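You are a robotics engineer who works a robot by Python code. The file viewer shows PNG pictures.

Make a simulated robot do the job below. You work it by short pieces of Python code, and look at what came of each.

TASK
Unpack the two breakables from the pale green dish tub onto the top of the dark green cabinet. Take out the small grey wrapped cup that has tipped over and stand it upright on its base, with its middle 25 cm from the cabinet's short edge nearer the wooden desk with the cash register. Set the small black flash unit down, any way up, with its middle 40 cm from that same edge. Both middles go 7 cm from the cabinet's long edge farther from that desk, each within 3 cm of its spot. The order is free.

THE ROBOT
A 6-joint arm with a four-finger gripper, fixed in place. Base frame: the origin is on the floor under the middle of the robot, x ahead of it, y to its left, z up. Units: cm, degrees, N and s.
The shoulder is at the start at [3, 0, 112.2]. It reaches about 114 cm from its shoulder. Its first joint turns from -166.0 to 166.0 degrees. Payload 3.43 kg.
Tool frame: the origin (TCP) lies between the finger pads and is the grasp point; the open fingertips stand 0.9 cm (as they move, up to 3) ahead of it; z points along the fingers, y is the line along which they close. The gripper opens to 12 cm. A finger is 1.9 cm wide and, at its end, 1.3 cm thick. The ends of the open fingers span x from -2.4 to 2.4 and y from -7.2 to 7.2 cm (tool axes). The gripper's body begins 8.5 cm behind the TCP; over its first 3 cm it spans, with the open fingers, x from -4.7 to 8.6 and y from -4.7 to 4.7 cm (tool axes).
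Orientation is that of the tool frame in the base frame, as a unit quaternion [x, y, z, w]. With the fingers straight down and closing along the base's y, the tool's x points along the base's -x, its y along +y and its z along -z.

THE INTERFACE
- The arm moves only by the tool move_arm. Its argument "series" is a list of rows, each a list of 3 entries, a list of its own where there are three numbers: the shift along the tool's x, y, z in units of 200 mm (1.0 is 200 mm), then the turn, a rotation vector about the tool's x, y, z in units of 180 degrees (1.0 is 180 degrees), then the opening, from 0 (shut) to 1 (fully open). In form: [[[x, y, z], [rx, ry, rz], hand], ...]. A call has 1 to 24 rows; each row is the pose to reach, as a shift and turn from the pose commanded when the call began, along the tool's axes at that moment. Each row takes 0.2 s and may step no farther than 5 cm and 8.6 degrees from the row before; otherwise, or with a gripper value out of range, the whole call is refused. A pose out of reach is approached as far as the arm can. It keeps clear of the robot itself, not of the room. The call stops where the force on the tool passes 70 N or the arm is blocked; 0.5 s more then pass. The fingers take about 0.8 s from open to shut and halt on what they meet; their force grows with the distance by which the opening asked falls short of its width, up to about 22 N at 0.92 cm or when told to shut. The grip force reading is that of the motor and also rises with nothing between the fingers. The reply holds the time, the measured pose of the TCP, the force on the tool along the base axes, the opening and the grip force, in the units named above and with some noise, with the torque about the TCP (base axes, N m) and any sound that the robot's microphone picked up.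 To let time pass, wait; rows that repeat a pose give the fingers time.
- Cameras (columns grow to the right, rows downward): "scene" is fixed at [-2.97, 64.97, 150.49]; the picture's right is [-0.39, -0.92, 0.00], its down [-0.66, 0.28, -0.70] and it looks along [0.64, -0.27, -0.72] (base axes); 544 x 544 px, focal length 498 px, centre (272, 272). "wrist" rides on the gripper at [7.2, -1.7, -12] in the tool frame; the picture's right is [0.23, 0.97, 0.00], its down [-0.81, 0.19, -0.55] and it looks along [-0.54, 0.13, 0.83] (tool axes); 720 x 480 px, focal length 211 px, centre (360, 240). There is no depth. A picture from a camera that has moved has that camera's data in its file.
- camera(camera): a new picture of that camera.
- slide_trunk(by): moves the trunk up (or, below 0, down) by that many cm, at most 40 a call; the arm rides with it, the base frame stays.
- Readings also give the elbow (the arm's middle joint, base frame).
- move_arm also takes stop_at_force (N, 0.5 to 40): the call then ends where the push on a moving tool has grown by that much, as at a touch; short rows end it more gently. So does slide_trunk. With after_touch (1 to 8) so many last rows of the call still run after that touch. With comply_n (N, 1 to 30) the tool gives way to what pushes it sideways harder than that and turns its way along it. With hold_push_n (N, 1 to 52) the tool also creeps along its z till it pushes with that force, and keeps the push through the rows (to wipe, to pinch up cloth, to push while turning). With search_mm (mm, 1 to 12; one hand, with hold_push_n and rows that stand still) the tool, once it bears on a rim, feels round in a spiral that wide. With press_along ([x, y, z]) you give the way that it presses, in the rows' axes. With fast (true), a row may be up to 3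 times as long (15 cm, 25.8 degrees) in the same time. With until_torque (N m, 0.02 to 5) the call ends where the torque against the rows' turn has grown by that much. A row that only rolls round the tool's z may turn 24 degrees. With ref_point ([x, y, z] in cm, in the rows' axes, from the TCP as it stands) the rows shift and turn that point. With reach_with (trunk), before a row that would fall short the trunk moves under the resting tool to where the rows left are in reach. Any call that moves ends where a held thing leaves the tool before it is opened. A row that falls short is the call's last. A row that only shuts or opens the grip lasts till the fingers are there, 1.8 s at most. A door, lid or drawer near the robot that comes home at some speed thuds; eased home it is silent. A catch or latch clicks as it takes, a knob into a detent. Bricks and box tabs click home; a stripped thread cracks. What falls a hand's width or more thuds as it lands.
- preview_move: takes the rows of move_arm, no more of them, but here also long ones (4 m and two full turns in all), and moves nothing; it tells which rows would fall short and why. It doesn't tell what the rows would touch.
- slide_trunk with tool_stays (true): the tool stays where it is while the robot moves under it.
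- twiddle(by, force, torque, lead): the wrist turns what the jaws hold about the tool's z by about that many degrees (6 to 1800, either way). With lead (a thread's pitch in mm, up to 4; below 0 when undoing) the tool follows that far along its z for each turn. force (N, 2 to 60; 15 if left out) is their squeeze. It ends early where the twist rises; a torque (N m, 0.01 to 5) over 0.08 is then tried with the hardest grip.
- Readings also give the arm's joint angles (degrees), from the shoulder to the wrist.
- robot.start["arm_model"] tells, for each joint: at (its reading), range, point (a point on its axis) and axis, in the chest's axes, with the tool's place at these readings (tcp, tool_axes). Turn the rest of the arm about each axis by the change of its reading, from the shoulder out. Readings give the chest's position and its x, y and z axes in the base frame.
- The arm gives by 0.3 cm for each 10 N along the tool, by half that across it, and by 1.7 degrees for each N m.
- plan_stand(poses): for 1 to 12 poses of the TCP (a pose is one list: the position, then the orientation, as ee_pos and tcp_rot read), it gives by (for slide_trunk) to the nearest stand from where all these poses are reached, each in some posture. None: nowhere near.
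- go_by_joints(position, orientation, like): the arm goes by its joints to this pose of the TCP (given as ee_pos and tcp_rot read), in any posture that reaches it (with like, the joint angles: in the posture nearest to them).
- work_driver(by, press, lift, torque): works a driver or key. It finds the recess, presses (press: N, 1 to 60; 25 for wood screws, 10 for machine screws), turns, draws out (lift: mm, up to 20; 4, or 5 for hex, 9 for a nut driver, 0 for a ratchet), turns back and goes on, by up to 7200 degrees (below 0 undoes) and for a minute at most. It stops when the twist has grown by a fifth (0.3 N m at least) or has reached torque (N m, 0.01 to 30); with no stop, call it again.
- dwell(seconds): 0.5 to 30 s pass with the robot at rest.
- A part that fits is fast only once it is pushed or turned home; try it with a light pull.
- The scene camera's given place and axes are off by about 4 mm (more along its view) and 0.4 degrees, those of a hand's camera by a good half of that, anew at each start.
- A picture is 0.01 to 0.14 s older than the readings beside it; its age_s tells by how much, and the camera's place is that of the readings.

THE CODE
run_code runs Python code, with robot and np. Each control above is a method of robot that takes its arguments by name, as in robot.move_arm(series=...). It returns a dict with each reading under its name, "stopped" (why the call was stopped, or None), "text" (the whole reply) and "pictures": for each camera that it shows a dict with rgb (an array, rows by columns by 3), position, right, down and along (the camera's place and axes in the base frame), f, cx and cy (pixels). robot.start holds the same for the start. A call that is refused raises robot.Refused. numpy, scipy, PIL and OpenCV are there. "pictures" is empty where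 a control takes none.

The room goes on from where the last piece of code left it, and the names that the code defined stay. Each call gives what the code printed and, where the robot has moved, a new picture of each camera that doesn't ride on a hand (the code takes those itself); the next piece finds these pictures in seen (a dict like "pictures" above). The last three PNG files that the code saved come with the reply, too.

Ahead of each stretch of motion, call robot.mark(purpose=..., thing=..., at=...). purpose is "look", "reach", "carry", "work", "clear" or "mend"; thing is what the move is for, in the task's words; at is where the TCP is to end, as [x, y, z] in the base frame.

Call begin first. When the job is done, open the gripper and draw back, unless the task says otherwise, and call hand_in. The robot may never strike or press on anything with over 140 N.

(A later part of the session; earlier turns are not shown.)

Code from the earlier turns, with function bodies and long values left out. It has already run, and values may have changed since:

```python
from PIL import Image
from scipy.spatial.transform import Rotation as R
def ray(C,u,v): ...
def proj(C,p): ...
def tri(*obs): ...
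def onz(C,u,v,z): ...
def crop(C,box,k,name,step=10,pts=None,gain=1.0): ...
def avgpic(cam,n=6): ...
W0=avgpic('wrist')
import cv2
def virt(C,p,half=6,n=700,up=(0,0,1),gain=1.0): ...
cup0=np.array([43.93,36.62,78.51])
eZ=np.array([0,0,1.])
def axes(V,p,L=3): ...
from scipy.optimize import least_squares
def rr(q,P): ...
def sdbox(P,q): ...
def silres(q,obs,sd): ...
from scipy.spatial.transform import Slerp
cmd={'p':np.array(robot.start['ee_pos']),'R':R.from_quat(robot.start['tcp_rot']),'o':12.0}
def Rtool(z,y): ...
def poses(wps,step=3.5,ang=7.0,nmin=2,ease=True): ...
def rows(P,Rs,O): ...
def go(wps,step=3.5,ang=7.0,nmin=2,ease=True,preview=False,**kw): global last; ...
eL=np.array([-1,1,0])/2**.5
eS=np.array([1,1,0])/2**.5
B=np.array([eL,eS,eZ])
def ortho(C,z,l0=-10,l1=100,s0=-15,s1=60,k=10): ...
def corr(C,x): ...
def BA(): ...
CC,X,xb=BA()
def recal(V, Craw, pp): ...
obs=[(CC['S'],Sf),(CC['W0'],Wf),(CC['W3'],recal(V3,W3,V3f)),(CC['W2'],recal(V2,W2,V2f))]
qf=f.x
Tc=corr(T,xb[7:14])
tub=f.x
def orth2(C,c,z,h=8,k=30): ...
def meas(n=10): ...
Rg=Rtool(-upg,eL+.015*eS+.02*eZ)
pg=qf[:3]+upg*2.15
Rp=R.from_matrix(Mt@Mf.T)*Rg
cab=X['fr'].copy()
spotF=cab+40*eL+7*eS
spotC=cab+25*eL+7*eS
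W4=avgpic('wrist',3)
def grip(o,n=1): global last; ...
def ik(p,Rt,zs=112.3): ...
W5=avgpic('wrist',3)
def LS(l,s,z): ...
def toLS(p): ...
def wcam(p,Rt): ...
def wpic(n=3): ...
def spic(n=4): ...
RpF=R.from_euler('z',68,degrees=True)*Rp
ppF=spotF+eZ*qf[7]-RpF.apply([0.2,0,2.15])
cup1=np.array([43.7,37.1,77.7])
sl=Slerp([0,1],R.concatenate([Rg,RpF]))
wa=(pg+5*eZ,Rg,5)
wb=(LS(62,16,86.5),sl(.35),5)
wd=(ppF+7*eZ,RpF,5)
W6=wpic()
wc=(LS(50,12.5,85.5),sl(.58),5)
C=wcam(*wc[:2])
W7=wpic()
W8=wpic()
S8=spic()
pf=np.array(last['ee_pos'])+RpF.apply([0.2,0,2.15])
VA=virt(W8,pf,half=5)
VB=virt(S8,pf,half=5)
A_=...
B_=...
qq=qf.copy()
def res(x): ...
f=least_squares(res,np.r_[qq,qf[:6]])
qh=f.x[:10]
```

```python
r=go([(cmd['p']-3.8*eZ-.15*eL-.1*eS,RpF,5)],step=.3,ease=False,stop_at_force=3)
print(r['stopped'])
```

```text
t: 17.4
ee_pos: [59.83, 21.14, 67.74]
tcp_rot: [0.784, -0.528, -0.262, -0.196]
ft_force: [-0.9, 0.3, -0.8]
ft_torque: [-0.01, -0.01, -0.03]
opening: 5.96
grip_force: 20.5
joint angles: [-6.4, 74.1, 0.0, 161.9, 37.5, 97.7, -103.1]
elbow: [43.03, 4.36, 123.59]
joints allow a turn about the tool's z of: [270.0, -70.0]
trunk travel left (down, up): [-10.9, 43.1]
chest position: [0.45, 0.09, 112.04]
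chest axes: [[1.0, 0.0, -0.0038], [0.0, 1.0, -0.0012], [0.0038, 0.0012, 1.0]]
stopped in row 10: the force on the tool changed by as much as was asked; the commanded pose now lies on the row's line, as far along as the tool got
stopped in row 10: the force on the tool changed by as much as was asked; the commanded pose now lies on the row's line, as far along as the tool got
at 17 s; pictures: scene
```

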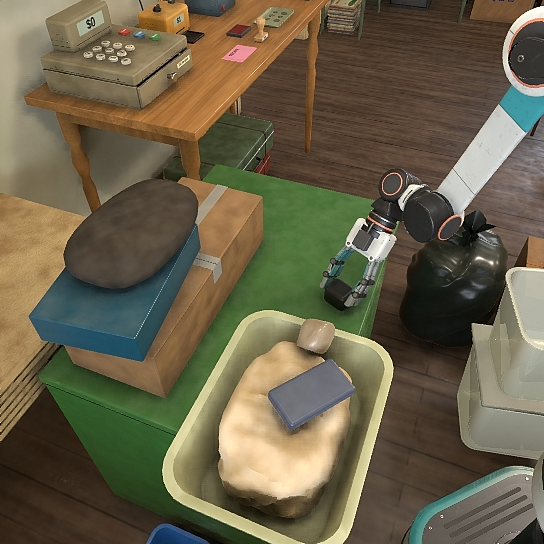

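```python
cmd['R']=RpF
robot.mark(purpose='clear',thing='small black flash unit',at=(cmd['p']+7*eZ-2*eL).tolist())
grip(8.6,3)
S9=spic(8);W9=wpic()
vs=[virt(C,cup1,half=5,n=500,up=-eL) for C in(CC['S'],S9,CC['W3'],corr(W4,xb[7:14]),corr(W5,xb[7:14]),CC['W2'],W6,W7,CC['W1'])]
def enh(a): return np.clip((a.astype(float)-50)*1.6,0,255).astype(np.uint8)
Image.fromarray(np.vstack([np.hstack([enh(axes(v,cup1)) for v in vs[i:i+3]]) for i in(0,3,6)])).save('a.png')
Image.fromarray(W9['rgb']).save('w.png')
```

```text
t: 18.2
ee_pos: [59.82, 21.11, 67.7]
tcp_rot: [0.783, -0.527, -0.263, -0.198]
ft_force: [-0.9, 0.4, 0.8]
mean force: [0.11, 0.04, 0.26]
ft_torque: [-0.01, 0.0, -0.02]
opening: 8.65
grip_force: 0.1
joint angles: [-6.2, 74.2, 0.0, 162.0, 37.8, 97.7, -103.3]
elbow: [42.61, 4.45, 123.78]
joints allow a turn about the tool's z of: [270.0, -70.0]
trunk travel left (down, up): [-10.9, 43.1]
chest position: [0.45, 0.08, 112.05]
chest axes: [[1.0, 0.0, -0.0038], [0.0, 1.0, -0.0011], [0.0038, 0.0011, 1.0]]
at 18 s; pictures: scene, a.png, w.png
```

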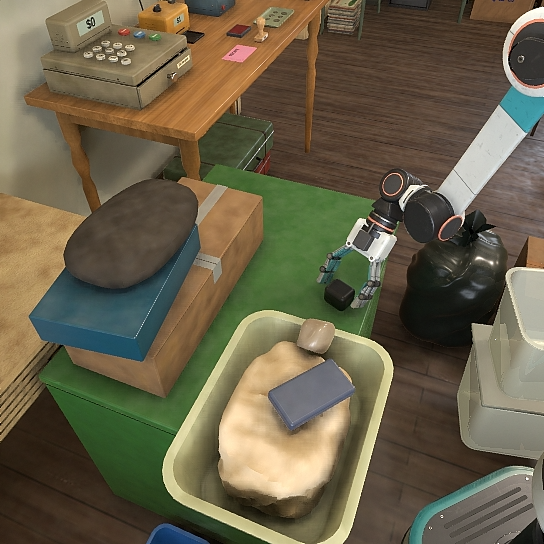

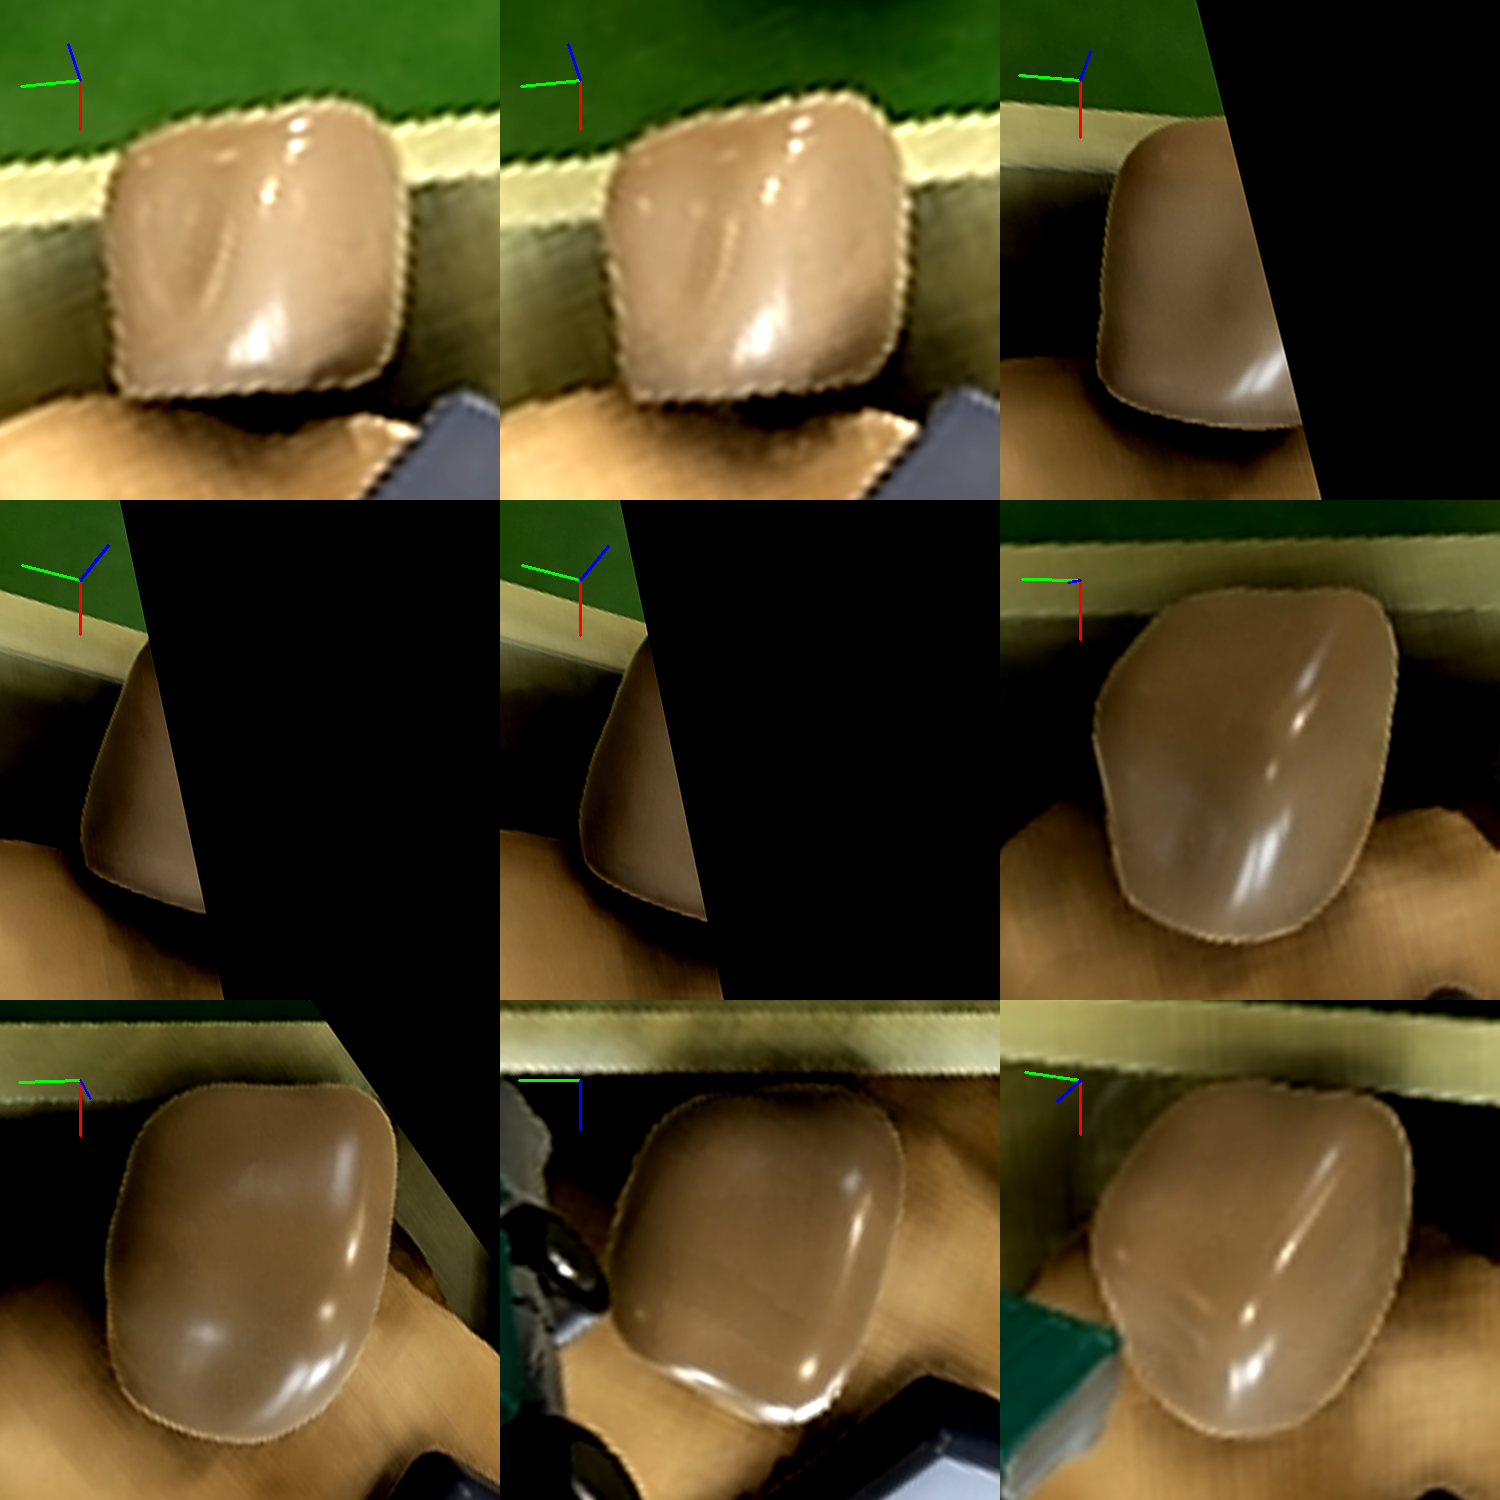

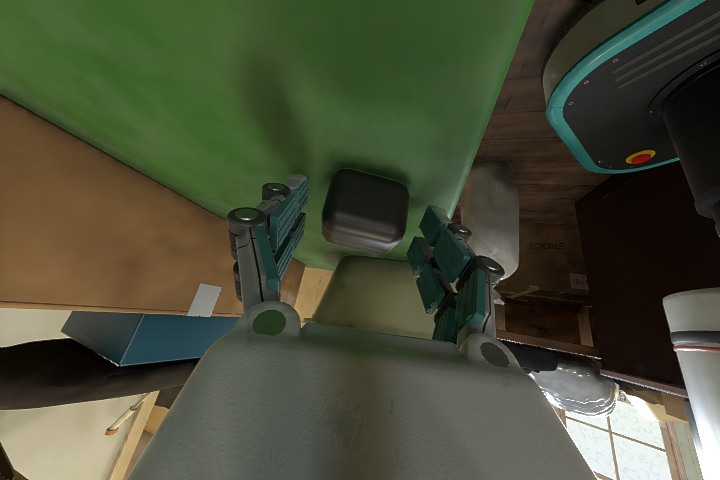

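```python
sil={0:[(108,200),(125,150),(160,128),(210,114),(270,105),(325,97),(365,108),(395,145),(408,210),(407,290),(398,345),(378,378),(330,390),(250,393),(180,396),(130,397),(115,378),(108,300)],
1:[(606,205),(620,152),(660,128),(720,108),(790,95),(835,88),(870,108),(897,150),(907,210),(905,290),(897,340),(875,375),(830,387),(750,395),(690,400),(638,402),(622,380),(611,300)],
2:[(1215,118),(1170,125),(1135,145),(1114,185),(1103,260),(1099,330),(1099,375),(1115,400),(1170,419),(1230,428),(1290,427)],
3:[(145,642),(122,700),(95,775),(82,830),(87,865),(125,888),(195,911)],
4:[(645,642),(620,700),(592,775),(580,830),(586,867),(625,894),(700,919)],
5:[(1095,735),(1105,690),(1135,645),(1170,604),(1220,589),(1290,590),(1350,588),(1382,606),(1398,660),(1392,730),(1378,810),(1350,880),(1305,925),(1240,943),(1180,930),(1130,899),(1112,830)],
6:[(106,1270),(115,1200),(135,1135),(170,1097),(220,1084),(290,1086),(345,1086),(385,1110),(398,1160),(391,1250),(370,1340),(335,1400),(290,1430),(235,1443),(175,1430),(128,1402),(109,1350)],
7:[(608,1290),(615,1220),(635,1160),(665,1115),(710,1092),(790,1083),(850,1092),(890,1125),(904,1180),(894,1260),(868,1340),(835,1402),(790,1425),(740,1408),(690,1378),(640,1358),(617,1335)],
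8:[(1093,1250),(1110,1195),(1150,1130),(1195,1094),(1245,1083),(1310,1092),(1370,1096),(1402,1125),(1412,1180),(1400,1260),(1365,1340),(1310,1412),(1250,1438),(1195,1425),(1145,1385),(1110,1320)]}
cobs=[(vs[i],[(x%500,y%500) for x,y in p]) for i,p in sil.items()]
V0=virt(W0,cup0)
cobs.append((CC['W0'],recal(V0,W0,[(x-700,y) for x,y in[(880,295),(895,225),(945,172),(1010,158),(1090,175),(1175,208),(1215,260),(1238,380),(1220,460),(1160,520),(1070,570),(1010,560),(945,490),(895,390)]])))
def sdse(P,q):
    u=np.abs((P-q[:3])@R.from_rotvec(q[3:6]).as_matrix())/q[6:9]+1e-9
    return (((u[...,0]**q[9]+u[...,1]**q[9])**(q[10]/q[9])+u[...,2]**q[10])**(1/q[10])-1)*2.8
ax0=-eL*.8+eZ*.6
qc0=np.r_[cup1,R.from_matrix(np.c_[np.cross(eS,ax0),eS,ax0]).as_rotvec(),3,2.8,2.7,3.5,4]
f=least_squares(silres,qc0,args=(cobs,sdse));qc=f.x;print(qc,toLS(qc[:3]),f.fun.std());print(B@R.from_rotvec(qc[3:6]).as_matrix())
for V,a,b in[(vs[0],(140,397),(330,390)),(vs[1],(150,402),(330,387)),(vs[4],(115,390),(200,419))]:
    n=np.cross(ray(V,*a)[1],ray(V,*b)[1]);print(B@n/np.linalg.norm(n))
```

```text
[43.63 37.12 77.49  0.3   0.85 -1.08  3.3   2.67  2.94  2.68  3.95] [61.75  6.03 77.49] 0.14435173915236563
[[-0.6  -0.28 -0.75]
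 [-0.31  0.94 -0.1 ]
 [-0.73 -0.18  0.66]]
[ 0.83  0.06 -0.55]
[ 0.83  0.02 -0.56]
[ 0.88  0.14 -0.46]
at 18 s; pictures: none, as the robot has not moved
```

```python
axC=B.T@np.array([-.82,-.04,.57]);axC/=np.linalg.norm(axC)
yC=-(B.T@np.array([-.15,.98,-.14]))
Rax=Rtool(-axC,yC)
RgC=Rax*R.from_euler('y',13,degrees=True)
print(B@RgC.as_matrix(),B@cmd['R'].as_matrix())
cC=qc[:3].copy();pgC=cC-RgC.apply([.35,0,1.8])
print(ik(pgC,RgC))
tl=toLS(np.r_[tub[:2],0]);print(tl,tl[0]-tub[3])
for s in(0,2,4,8,10,12):print('rim',RgC.inv().apply(LS(tl[0]-tub[3],s,75.4)-pgC))
cs=tri((vs[6],443,452),(vs[7],440,385),(S9,331,360.5));print(cs,RgC.inv().apply(cs[0]-pgC))
zt=RgC.apply([0,0,1])
w1=(cmd['p']+6.5*eZ-1.0*eL,RpF,8.6)
sl=Slerp([0,1],R.concatenate([RpF,RgC]))
w2=(LS(44.5,6,82),sl(.6),8.6);w3=(pgC-8*zt,RgC,8.4)
go([w1,w2,w3,(pgC,RgC,8)],preview=True)
go([w1,w2],step=3)
robot.mark(purpose='reach',thing='small grey wrapped cup',at=pgC.tolist())
W10=wpic()
go([w3],step=2.6)
W11=wpic();S11=spic()
Image.fromarray(W11['rgb']).resize((1440,960),Image.LANCZOS).save('w.png')
va=virt(W10,cup1,half=5);vb=virt(W11,cup1,half=5)
Image.fromarray(np.hstack([axes(v,cup1) for v in(va,vb)])).save('a.png')
```

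```text
[[-0.72  0.15  0.68]
 [-0.2  -0.98 -0.01]
 [-0.66  0.14 -0.74]] [[-0.73  0.4   0.56]
 [-0.29 -0.92  0.27]
 [-0.62 -0.03 -0.79]]
[-25.13  59.8  160.73  40.63 103.6 ]
[76.47  6.12  0.  ] 58.714461100750576
rim [5.16 5.16 1.33]
rim [4.75 3.2  1.32]
rim [4.34 1.25 1.31]
rim [ 3.52 -2.67  1.28]
rim [ 3.12 -4.63  1.27]
rim [ 2.71 -6.58  1.26]
(array([37.56, 37.27, 78.02]), [[3.7, -5.5], [-1.7, 3.5], [-0.4, 0.3]]) [-2.33  4.82  4.41]
12 every row is in reach
t: 20.1
ee_pos: [56.09, 24.79, 81.9]
tcp_rot: [0.808, -0.479, -0.315, -0.138]
ft_force: [-0.1, 0.3, -0.2]
ft_torque: [-0.03, 0.03, -0.03]
opening: 8.65
grip_force: 0.1
joint angles: [-10.9, 57.3, 0.0, 152.1, 37.6, 105.6, -102.6]
elbow: [37.32, 6.59, 134.58]
joints allow a turn about the tool's z of: [270.0, -70.0]
trunk travel left (down, up): [-10.9, 43.1]
chest position: [0.44, 0.11, 112.04]
chest axes: [[1.0, -0.0001, -0.0037], [0.0001, 1.0, -0.0013], [0.0037, 0.0013, 1.0]]
t: 21.6
ee_pos: [48.26, 32.6, 85.03]
tcp_rot: [0.821, -0.442, -0.347, -0.101]
ft_force: [0.1, -0.1, -0.2]
ft_torque: [0.04, -0.01, -0.03]
opening: 8.33
grip_force: 0.0
joint angles: [-20.3, 52.5, 0.0, 153.2, 39.5, 106.4, -97.3]
elbow: [33.88, 11.27, 137.6]
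joints allow a turn about the tool's z of: [270.0, -70.0]
trunk travel left (down, up): [-10.9, 43.1]
chest position: [0.38, 0.24, 112.22]
chest axes: [[1.0, -0.0001, -0.0032], [0.0001, 1.0, -0.0019], [0.0032, 0.0019, 1.0]]
at 22 s; pictures: scene, w.png, a.png
```

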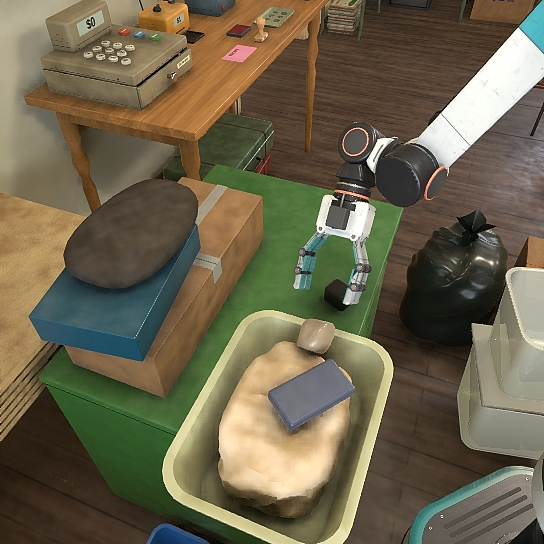

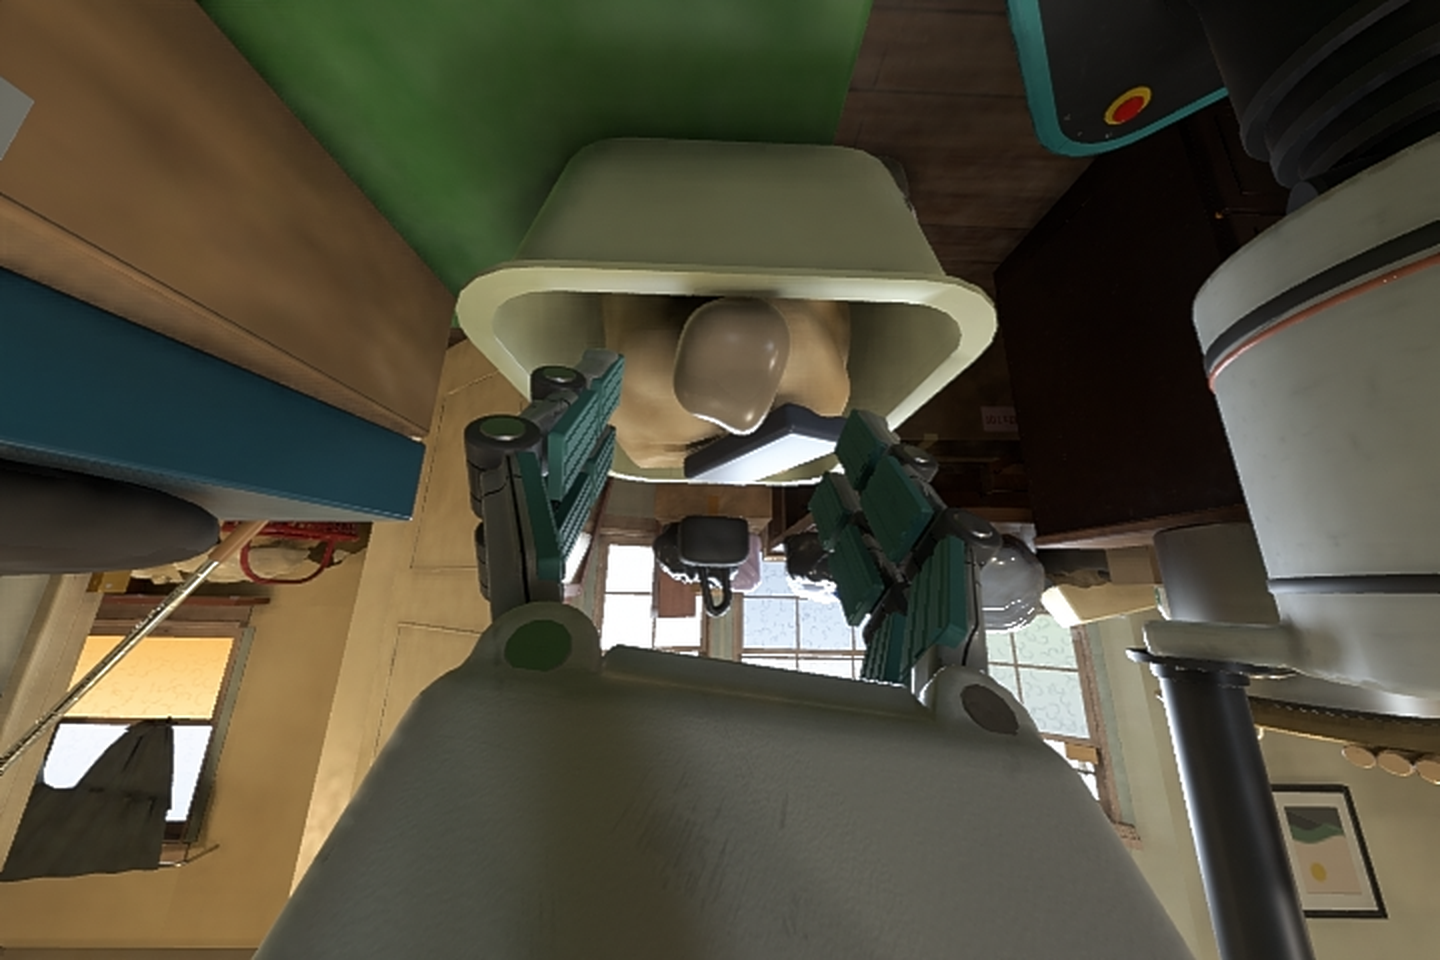

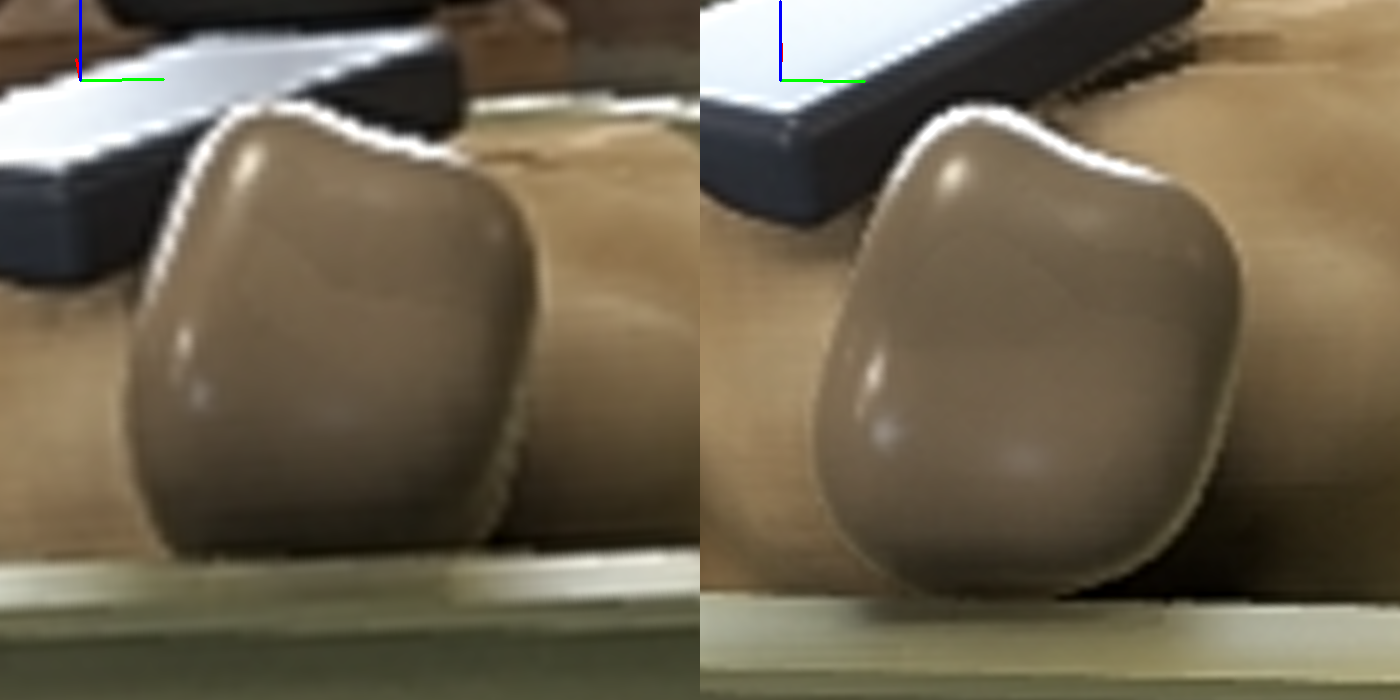

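```python
oa=[(270,100),(225,118),(185,175),(145,280),(124,400),(135,490),(165,548),(492,540),(520,440),(541,300),(528,215),(470,160),(380,135)]
ob=[(x-700,y) for x,y in[(975,102),(925,125),(885,185),(845,290),(814,420),(835,520),(910,588),(1000,597),(1100,582),(1180,530),(1222,430),(1243,290),(1222,220),(1160,175),(1070,140)]]
cobs2=[cobs[i] for i in(1,4,6,7,5,2,8)]+[(va,oa),(vb,ob)]
f=least_squares(silres,qc,args=(cobs2,sdse));qc2=f.x;print(qc2,toLS(qc2[:3]),f.fun.std());print(B@R.from_rotvec(qc2[3:6]).as_matrix())
# inner rim line from three views
for V,uv in[(vb,(60,596)),(vb,(640,604)),(vs[6],(40,103))]:
    print([toLS(onz(V,*uv,z)) for z in(75.0,75.4)])
print(RgC.inv().apply(qc2[:3]-pgC))
pts_=[pgC+RgC.apply([x,y,z]) for x in(-2.4,-.5,.5,2.4) for y in(-2.75,2.75) for z in(0,2.7)]
im=vb['rgb'].copy();im2=virt(W6,cup1,half=5,up=eL);ii=im2['rgb']
for V,I in((vb,im),(im2,ii)):
  for y in(-2.75,2.75):
    for x0,x1 in((-2.4,-.5),(.5,2.4)):
        q=proj(V,np.array([pgC+RgC.apply(p) for p in[(x0,y,0),(x1,y,0),(x1,y,2.7),(x0,y,2.7)]]));cv2.polylines(I,[q.astype(np.int32)],True,(0,255,255),1)
Image.fromarray(np.hstack([im,ii])).save('a.png')
print(np.array(last['ee_pos'])-cmd['p'],W11['position']-wcam(cmd['p'],cmd['R'])['position'])
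```

```text
[43.59 37.12 77.45  0.36  0.9  -1.04  3.25  2.7   3.07  2.84  3.58] [61.78  5.99 77.45] 0.14836644714912933
[[-0.56 -0.26 -0.79]
 [-0.27  0.95 -0.12]
 [-0.79 -0.15  0.6 ]]
[array([59.4 ,  2.08, 75.  ]), array([58.88,  2.21, 75.4 ])]
[array([59.42, 10.13, 75.  ]), array([58.9 , 10.02, 75.4 ])]
[array([59.02, 10.13, 75.  ]), array([58.97, 10.12, 75.4 ])]
[0.37 0.03 1.85]
[ 0.03 -0.11  0.08] [ 0.12 -0.15  0.01]
at 22 s; pictures: a.png
```

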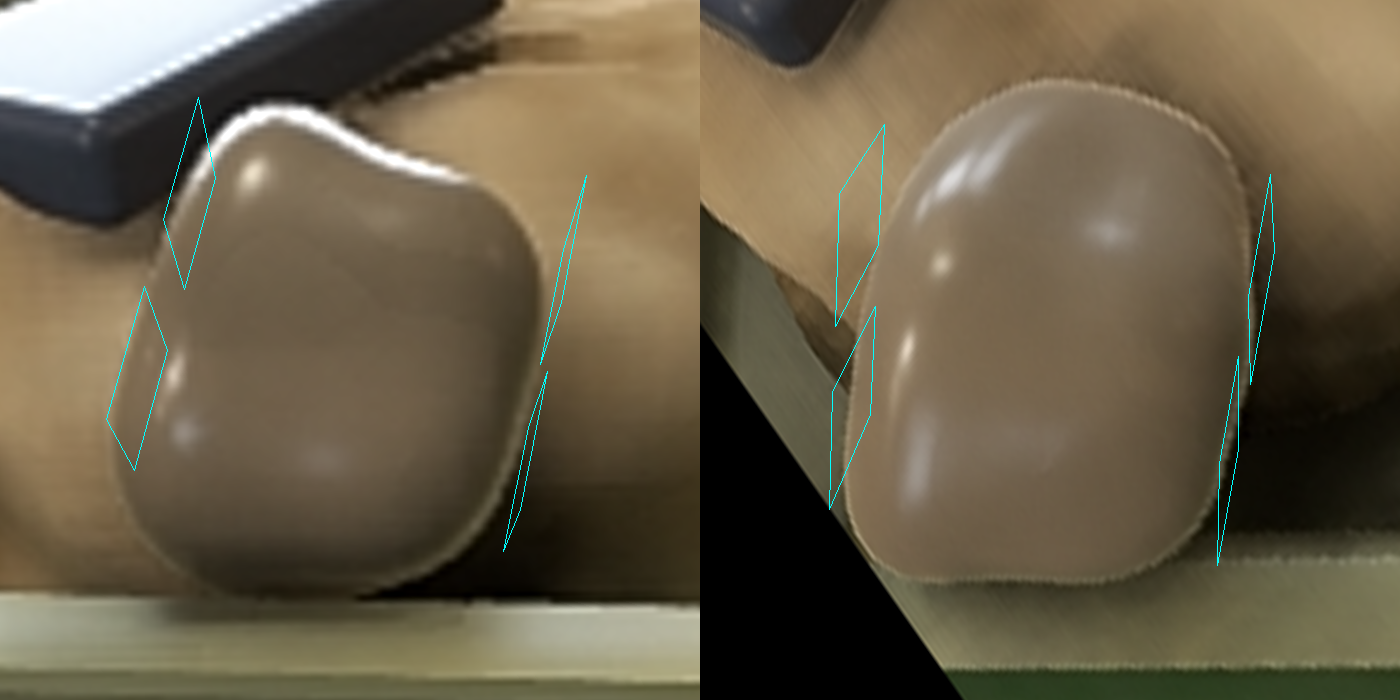

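```python
r=go([(pgC,RgC,7.3)],step=1.3)
if not r['stopped'] and np.linalg.norm(r['ft_force'])<3:
    grip(4.7,4)
W12=wpic();S12=spic()
Image.fromarray(W12['rgb']).resize((1440,960),Image.LANCZOS).save('w.png')
Image.fromarray(np.hstack([virt(v,cup1,half=7)['rgb'] for v in(W12,S12)])).save('a.png')
```

```text
t: 23.9
ee_pos: [44.63, 36.53, 78.95]
tcp_rot: [0.821, -0.443, -0.347, -0.101]
ft_force: [-0.6, 0.2, -1.2]
ft_torque: [0.04, -0.01, 0.01]
opening: 7.31
grip_force: 0.0
joint angles: [-25.1, 59.3, 0.0, 160.6, 40.6, 103.5, -93.3]
elbow: [35.32, 15.38, 133.5]
joints allow a turn about the tool's z of: [260.0, -70.0]
trunk travel left (down, up): [-10.9, 43.1]
chest position: [0.38, 0.27, 112.22]
chest axes: [[1.0, 0.0, -0.0032], [0.0, 1.0, -0.0021], [0.0032, 0.0021, 1.0]]
t: 25.7
ee_pos: [44.67, 36.48, 78.97]
tcp_rot: [0.82, -0.442, -0.349, -0.102]
ft_force: [0.3, -0.3, 0.9]
mean force: [0.29, -0.2, 0.35]
ft_torque: [0.0, 0.03, -0.02]
opening: 6.07
grip_force: 21.2
joint angles: [-25.0, 59.3, 0.0, 160.6, 40.7, 103.5, -93.4]
elbow: [35.51, 15.13, 133.57]
joints allow a turn about the tool's z of: [260.0, -70.0]
trunk travel left (down, up): [-10.9, 43.1]
chest position: [0.38, 0.25, 112.22]
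chest axes: [[1.0, 0.0, -0.0032], [0.0, 1.0, -0.002], [0.0032, 0.002, 1.0]]
at 26 s; pictures: scene, w.png, a.png
```

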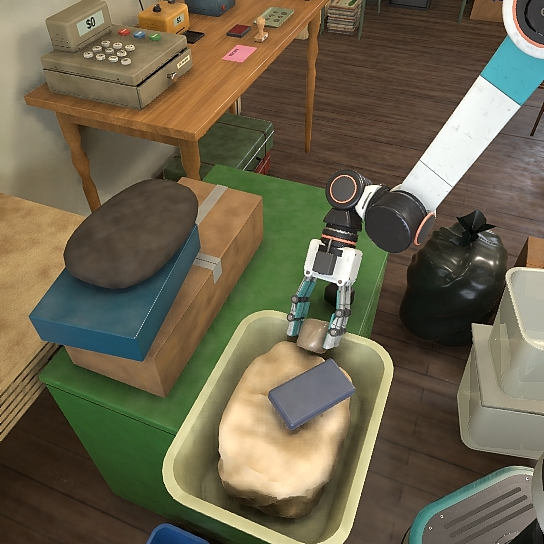

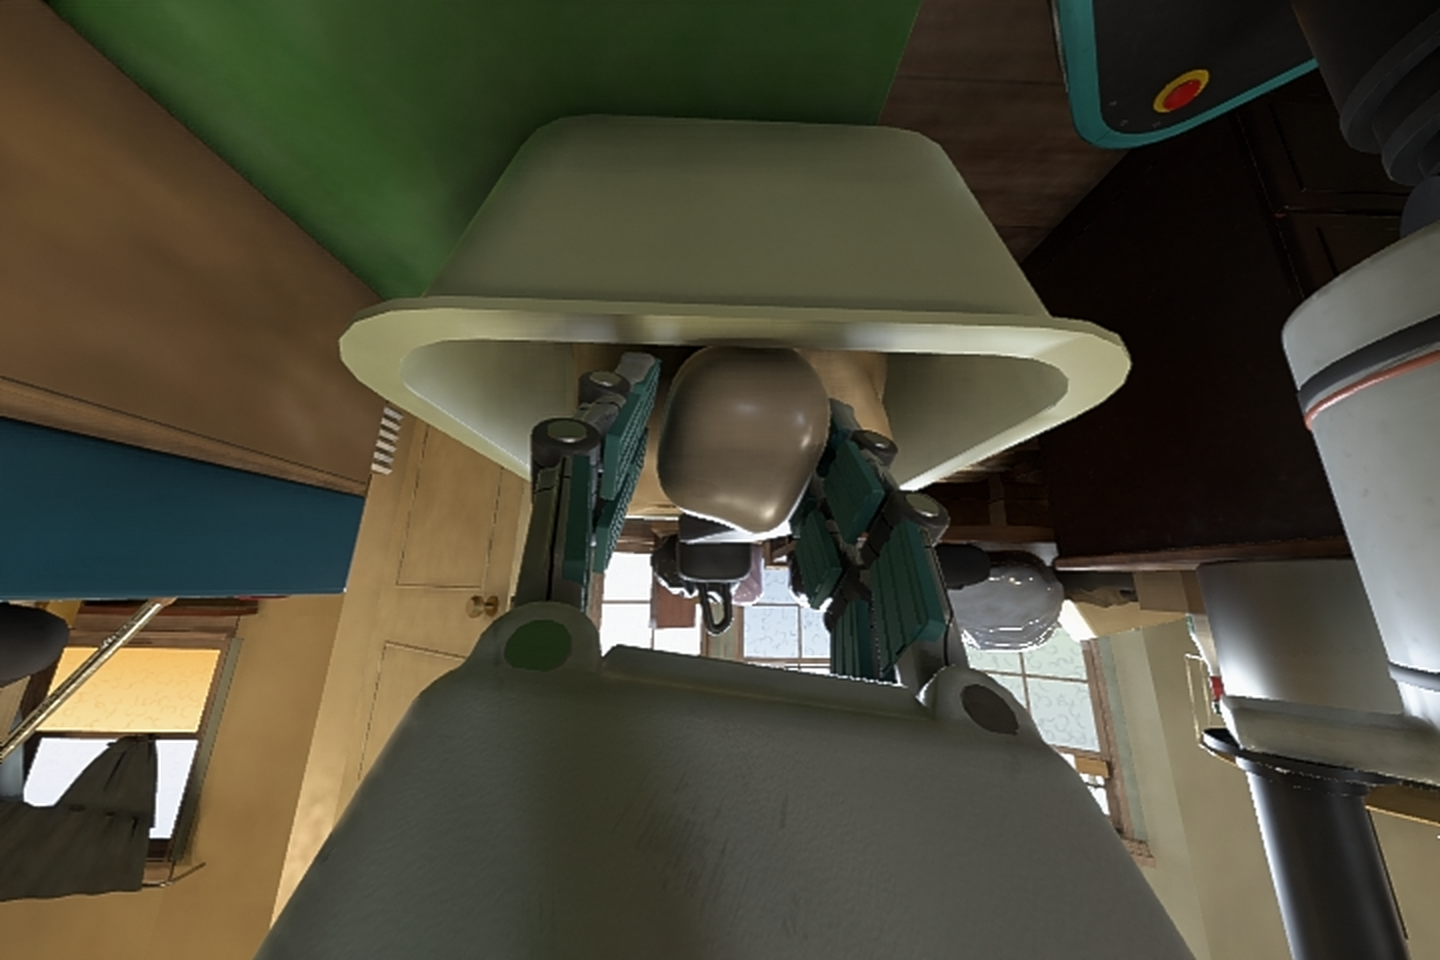

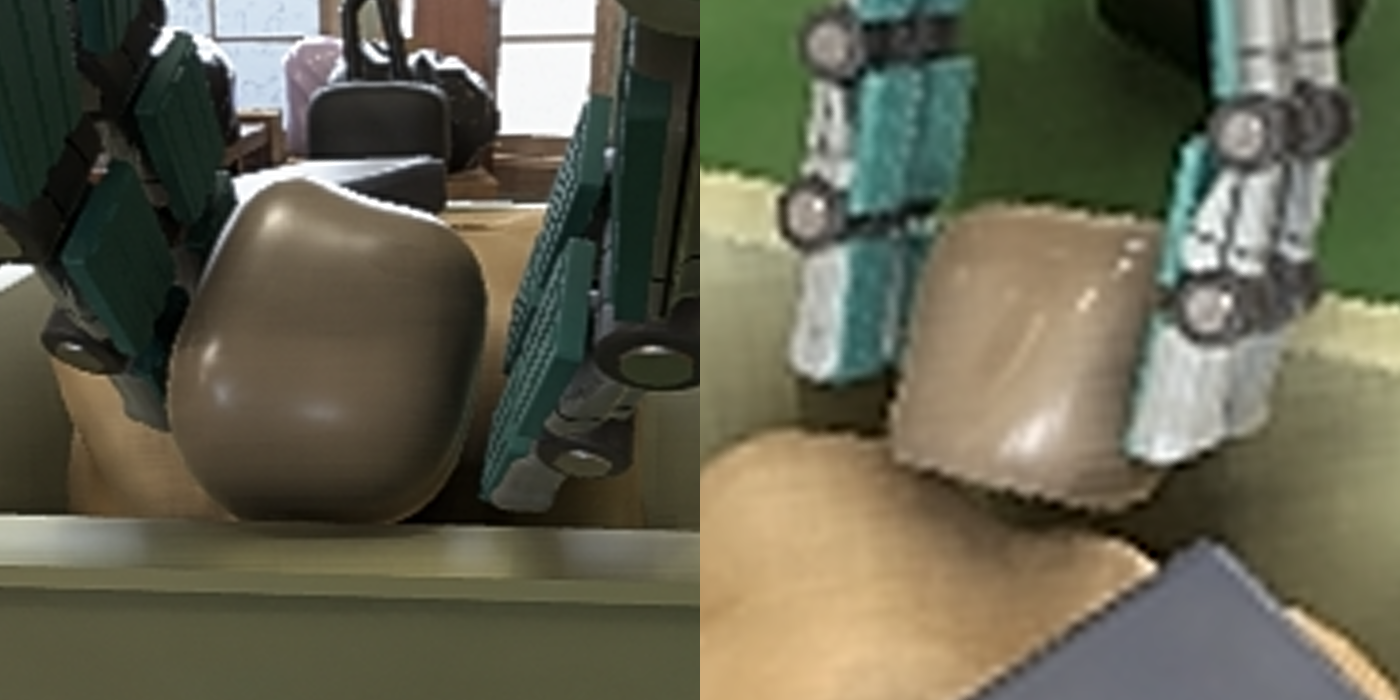

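```python
RpC=Rtool(-eZ,-eS+.25*eL)*R.from_euler('y',13,degrees=True)
cT=np.array([.37,.15,1.85])
ppC=np.r_[spotC[:2],63.05+2.9]-.1*eS-RpC.apply(cT)
sl=Slerp([0,1],R.concatenate([RgC,RpC]))
u1=(pgC+3*eZ-.3*eL,RgC,4.7);u2=(pgC+7*eZ-3*eL,sl(.06),4.7);u3=(LS(38,7,82),sl(.75),4.7);u4=(ppC+8*eZ+1.5*eL,RpC,4.7);u5=(ppC+2.5*eZ,RpC,4.7)
print(ppC,ik(ppC,RpC));go([u1,u2,u3,u4,u5,(ppC-.5*eZ,RpC,4.7)],preview=True)
robot.mark(purpose='carry',thing='small grey wrapped cup',at=ppC.tolist())
go([u1,u2],step=1.8)
W13=wpic();S13=spic(8);c13=cmd['p']+cmd['R'].apply(cT)
Image.fromarray(np.hstack([virt(v,c13,half=7)['rgb'] for v in(W13,S13)])).save('a.png')
```

```text
[69.96 12.49 67.67] [-14.91  71.11 153.68 -12.51  86.43]
17 every row is in reach
t: 27.4
ee_pos: [46.56, 34.42, 86.1]
tcp_rot: [0.83, -0.446, -0.322, -0.093]
ft_force: [-0.5, -0.9, -0.5]
ft_torque: [0.0, -0.04, 0.02]
opening: 6.07
grip_force: 21.2
joint angles: [-23.4, 49.2, 0.0, 152.8, 37.1, 103.6, -95.6]
elbow: [31.81, 12.36, 139.53]
joints allow a turn about the tool's z of: [260.0, -70.0]
trunk travel left (down, up): [-10.9, 43.1]
chest position: [0.35, 0.23, 112.22]
chest axes: [[1.0, 0.0001, -0.0029], [-0.0001, 1.0, -0.0018], [0.0029, 0.0018, 1.0]]
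at 27 s; pictures: scene, a.png
```

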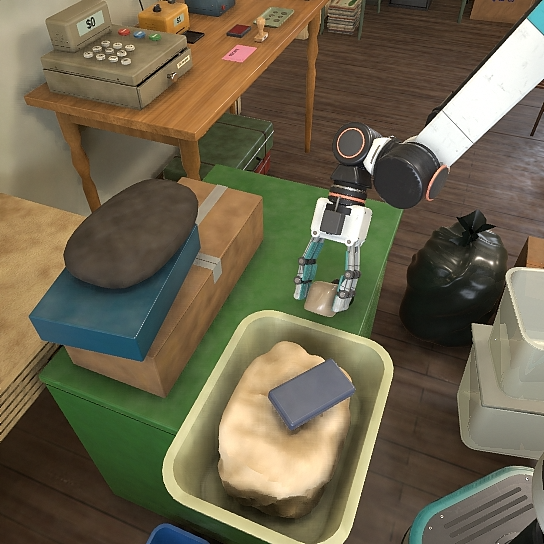

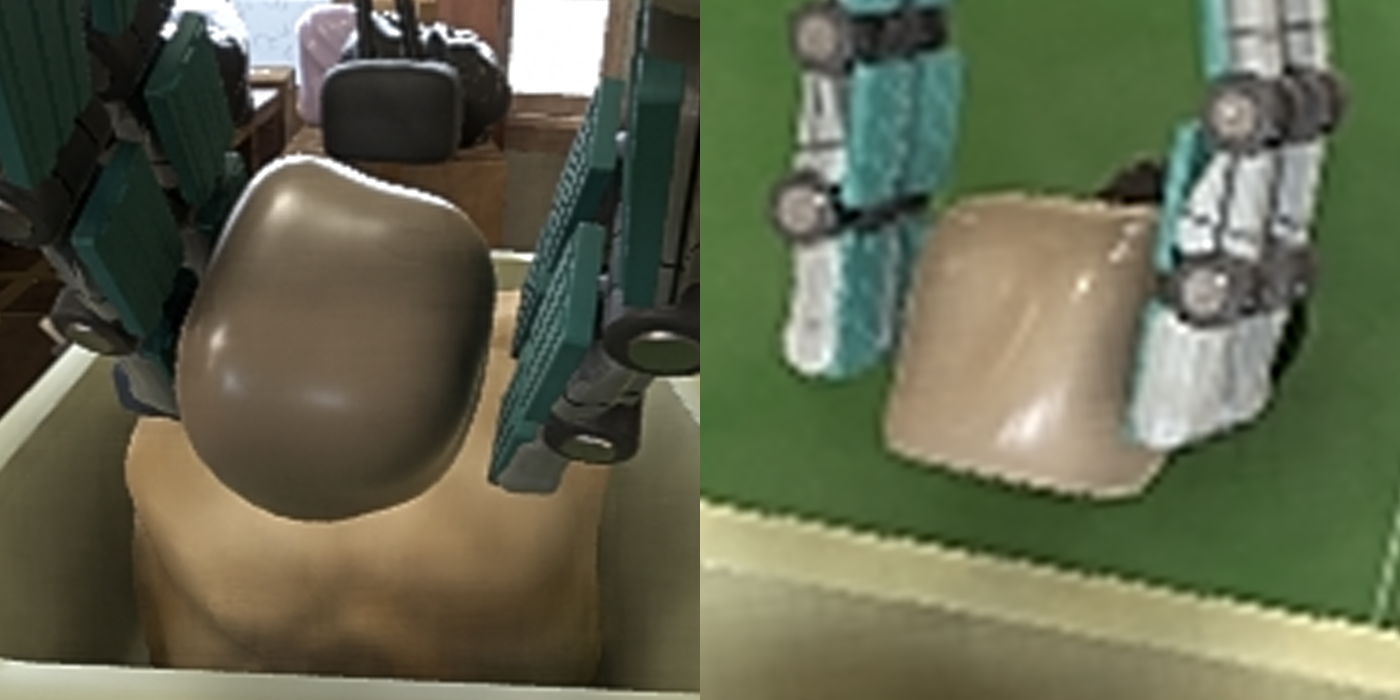

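```python
ns=[]
for V,a,b,Rt,p in[(virt(S12,cup1,half=7),(215,470),(400,509),RgC,pgC),(virt(S13,c13,half=7),(210,457),(390,498),cmd['R'],cmd['p'])]:
    n=np.cross(ray(V,*a)[1],ray(V,*b)[1]);n/=np.linalg.norm(n);ns.append(Rt.inv().apply(n));print(ns[-1],(V['position']-p)@n)
print(RpC.inv().apply(-eZ))
nT=np.mean(ns+[RpC.inv().apply(-eZ)],0);nT/=np.linalg.norm(nT)
v=np.cross(RpC.apply(nT),-eZ);print('corr',np.degrees(v))
RpC=R.from_rotvec(v)*RpC
ppC=np.r_[spotC[:2],63.05+2.9]-.1*eS-RpC.apply(cT)
sl=Slerp([0,1],R.concatenate([RgC,RpC]))
go([(LS(38,7,82),sl(.7),4.7),(ppC+8*eZ+1.5*eL,RpC,4.7),(ppC+2.2*eZ,RpC,4.7)],step=3)
W14=wpic();S14=spic(8);c14=cmd['p']+cmd['R'].apply(cT)
Image.fromarray(np.hstack([virt(v,c14,half=7)['rgb'] for v in(W14,S14)])).save('a.png')
Image.fromarray(W14['rgb']).resize((1440,960),Image.LANCZOS).save('w.png')
```

```text
[-0.23  0.04  0.97] 4.40934847711046
[-0.22 -0.    0.97] 4.4259376649903714
[-0.22  0.    0.97]
corr [ 0.28 -0.55  0.  ]
t: 30.9
ee_pos: [70.01, 12.53, 69.84]
tcp_rot: [0.864, -0.49, 0.101, 0.05]
ft_force: [0.6, -0.4, 0.4]
ft_torque: [-0.03, -0.03, -0.02]
opening: 6.07
grip_force: 20.9
joint angles: [-14.9, 67.5, 0.0, 153.0, -12.2, 85.6, -105.5]
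elbow: [40.27, 9.88, 128.0]
joints allow a turn about the tool's z of: [270.0, -60.0]
trunk travel left (down, up): [-10.9, 43.1]
chest position: [0.48, 0.27, 112.22]
chest axes: [[1.0, 0.0, -0.0038], [0.0, 1.0, -0.0015], [0.0038, 0.0015, 1.0]]
at 31 s; pictures: scene, a.png, w.png
```

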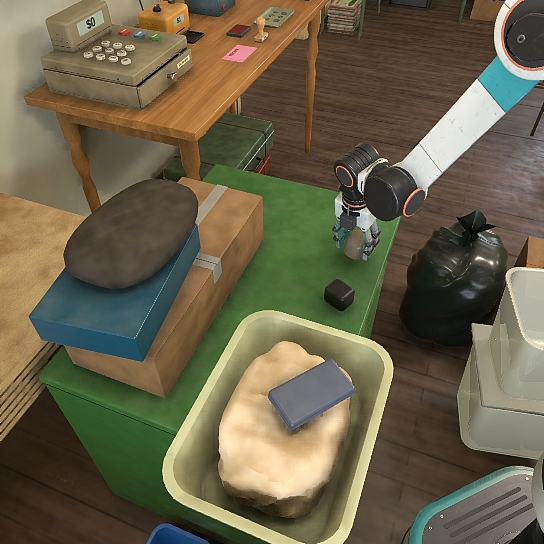

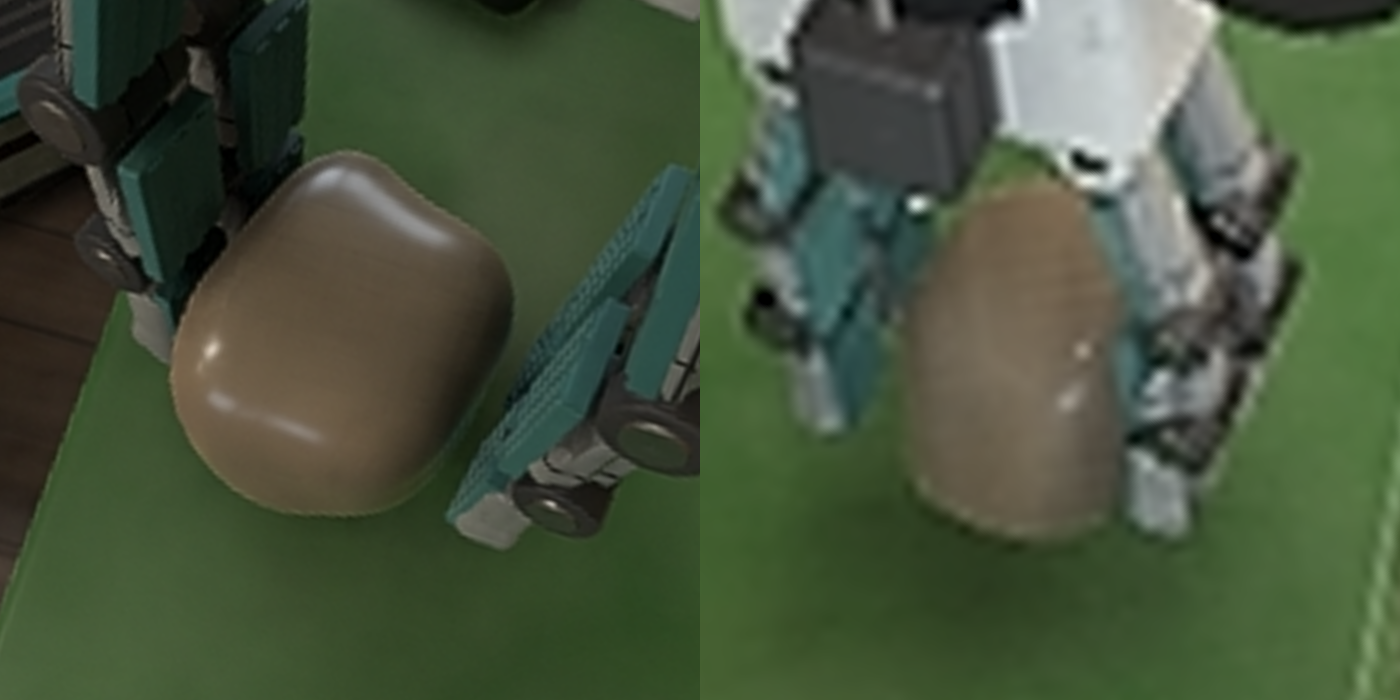

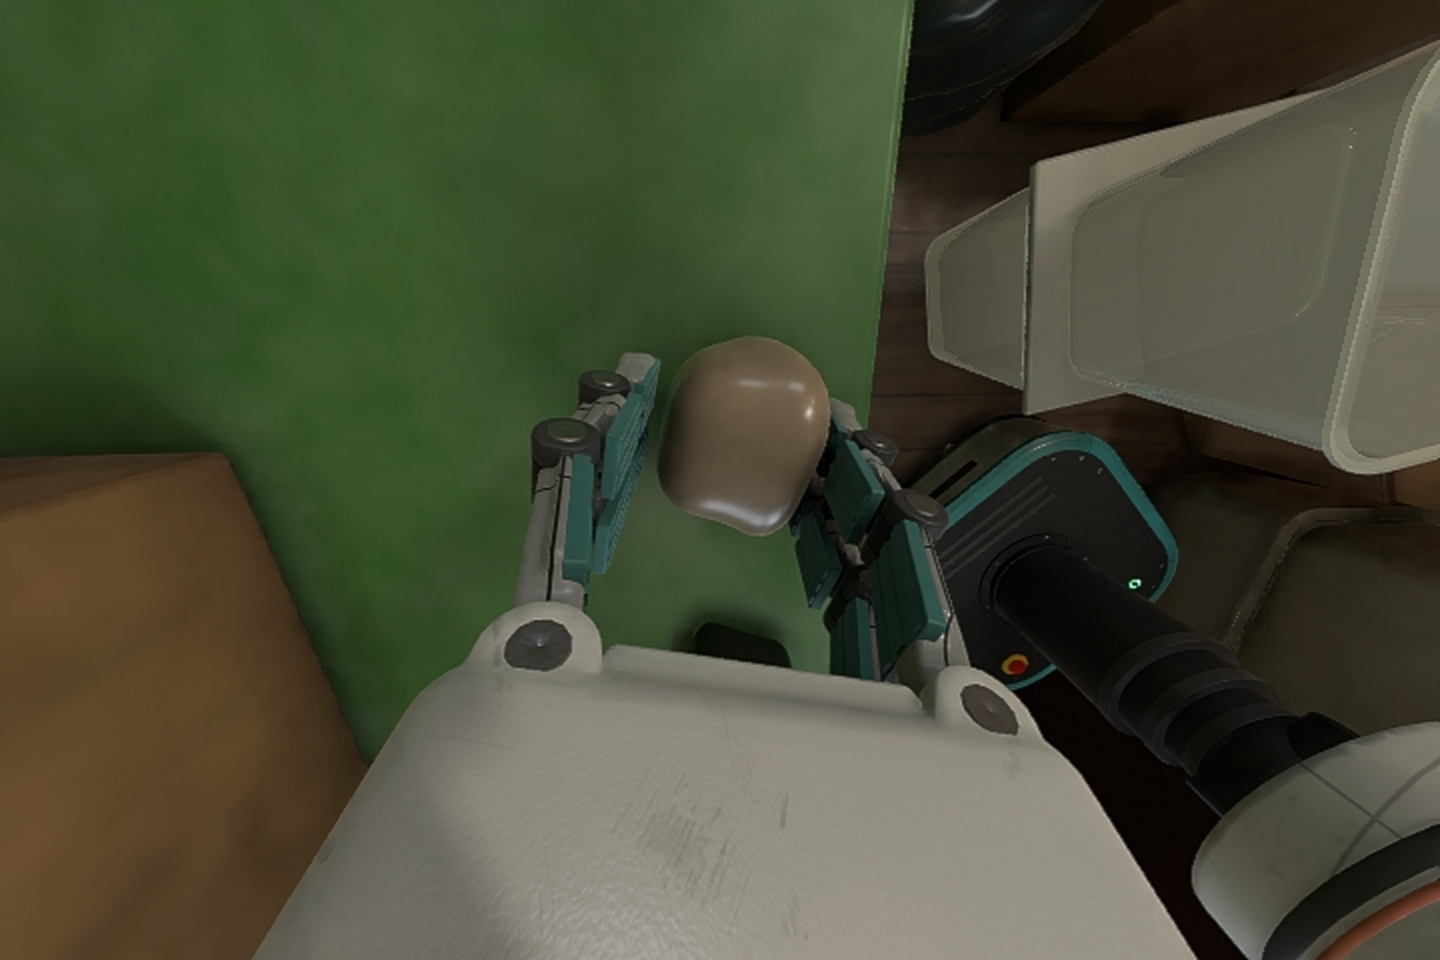

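```python
r=go([(cmd['p']-3.0*eZ,RpC,4.7)],step=.25,ease=False,stop_at_force=3)
cmd['R']=RpC
W15=wpic();S15=spic(6);c15=cmd['p']+cmd['R'].apply(cT)
Image.fromarray(np.hstack([virt(v,c15,half=7)['rgb'] for v in(W15,S15)])).save('a.png')
```

```text
t: 33.7
ee_pos: [70.08, 12.55, 67.5]
tcp_rot: [0.864, -0.49, 0.101, 0.05]
ft_force: [0.4, -0.5, 0.0]
ft_torque: [0.0, 0.02, -0.01]
opening: 6.07
grip_force: 21.5
joint angles: [-14.8, 70.5, 0.0, 154.2, -12.2, 85.6, -105.5]
elbow: [40.57, 9.98, 126.38]
joints allow a turn about the tool's z of: [270.0, -60.0]
trunk travel left (down, up): [-10.9, 43.1]
chest position: [0.49, 0.27, 112.21]
chest axes: [[1.0, 0.0, -0.0039], [0.0, 1.0, -0.0015], [0.0039, 0.0015, 1.0]]
stopped in row 11: the force on the tool changed by as much as was asked; the commanded pose now lies on the row's line, as far along as the tool got
at 34 s; pictures: scene, a.png
```

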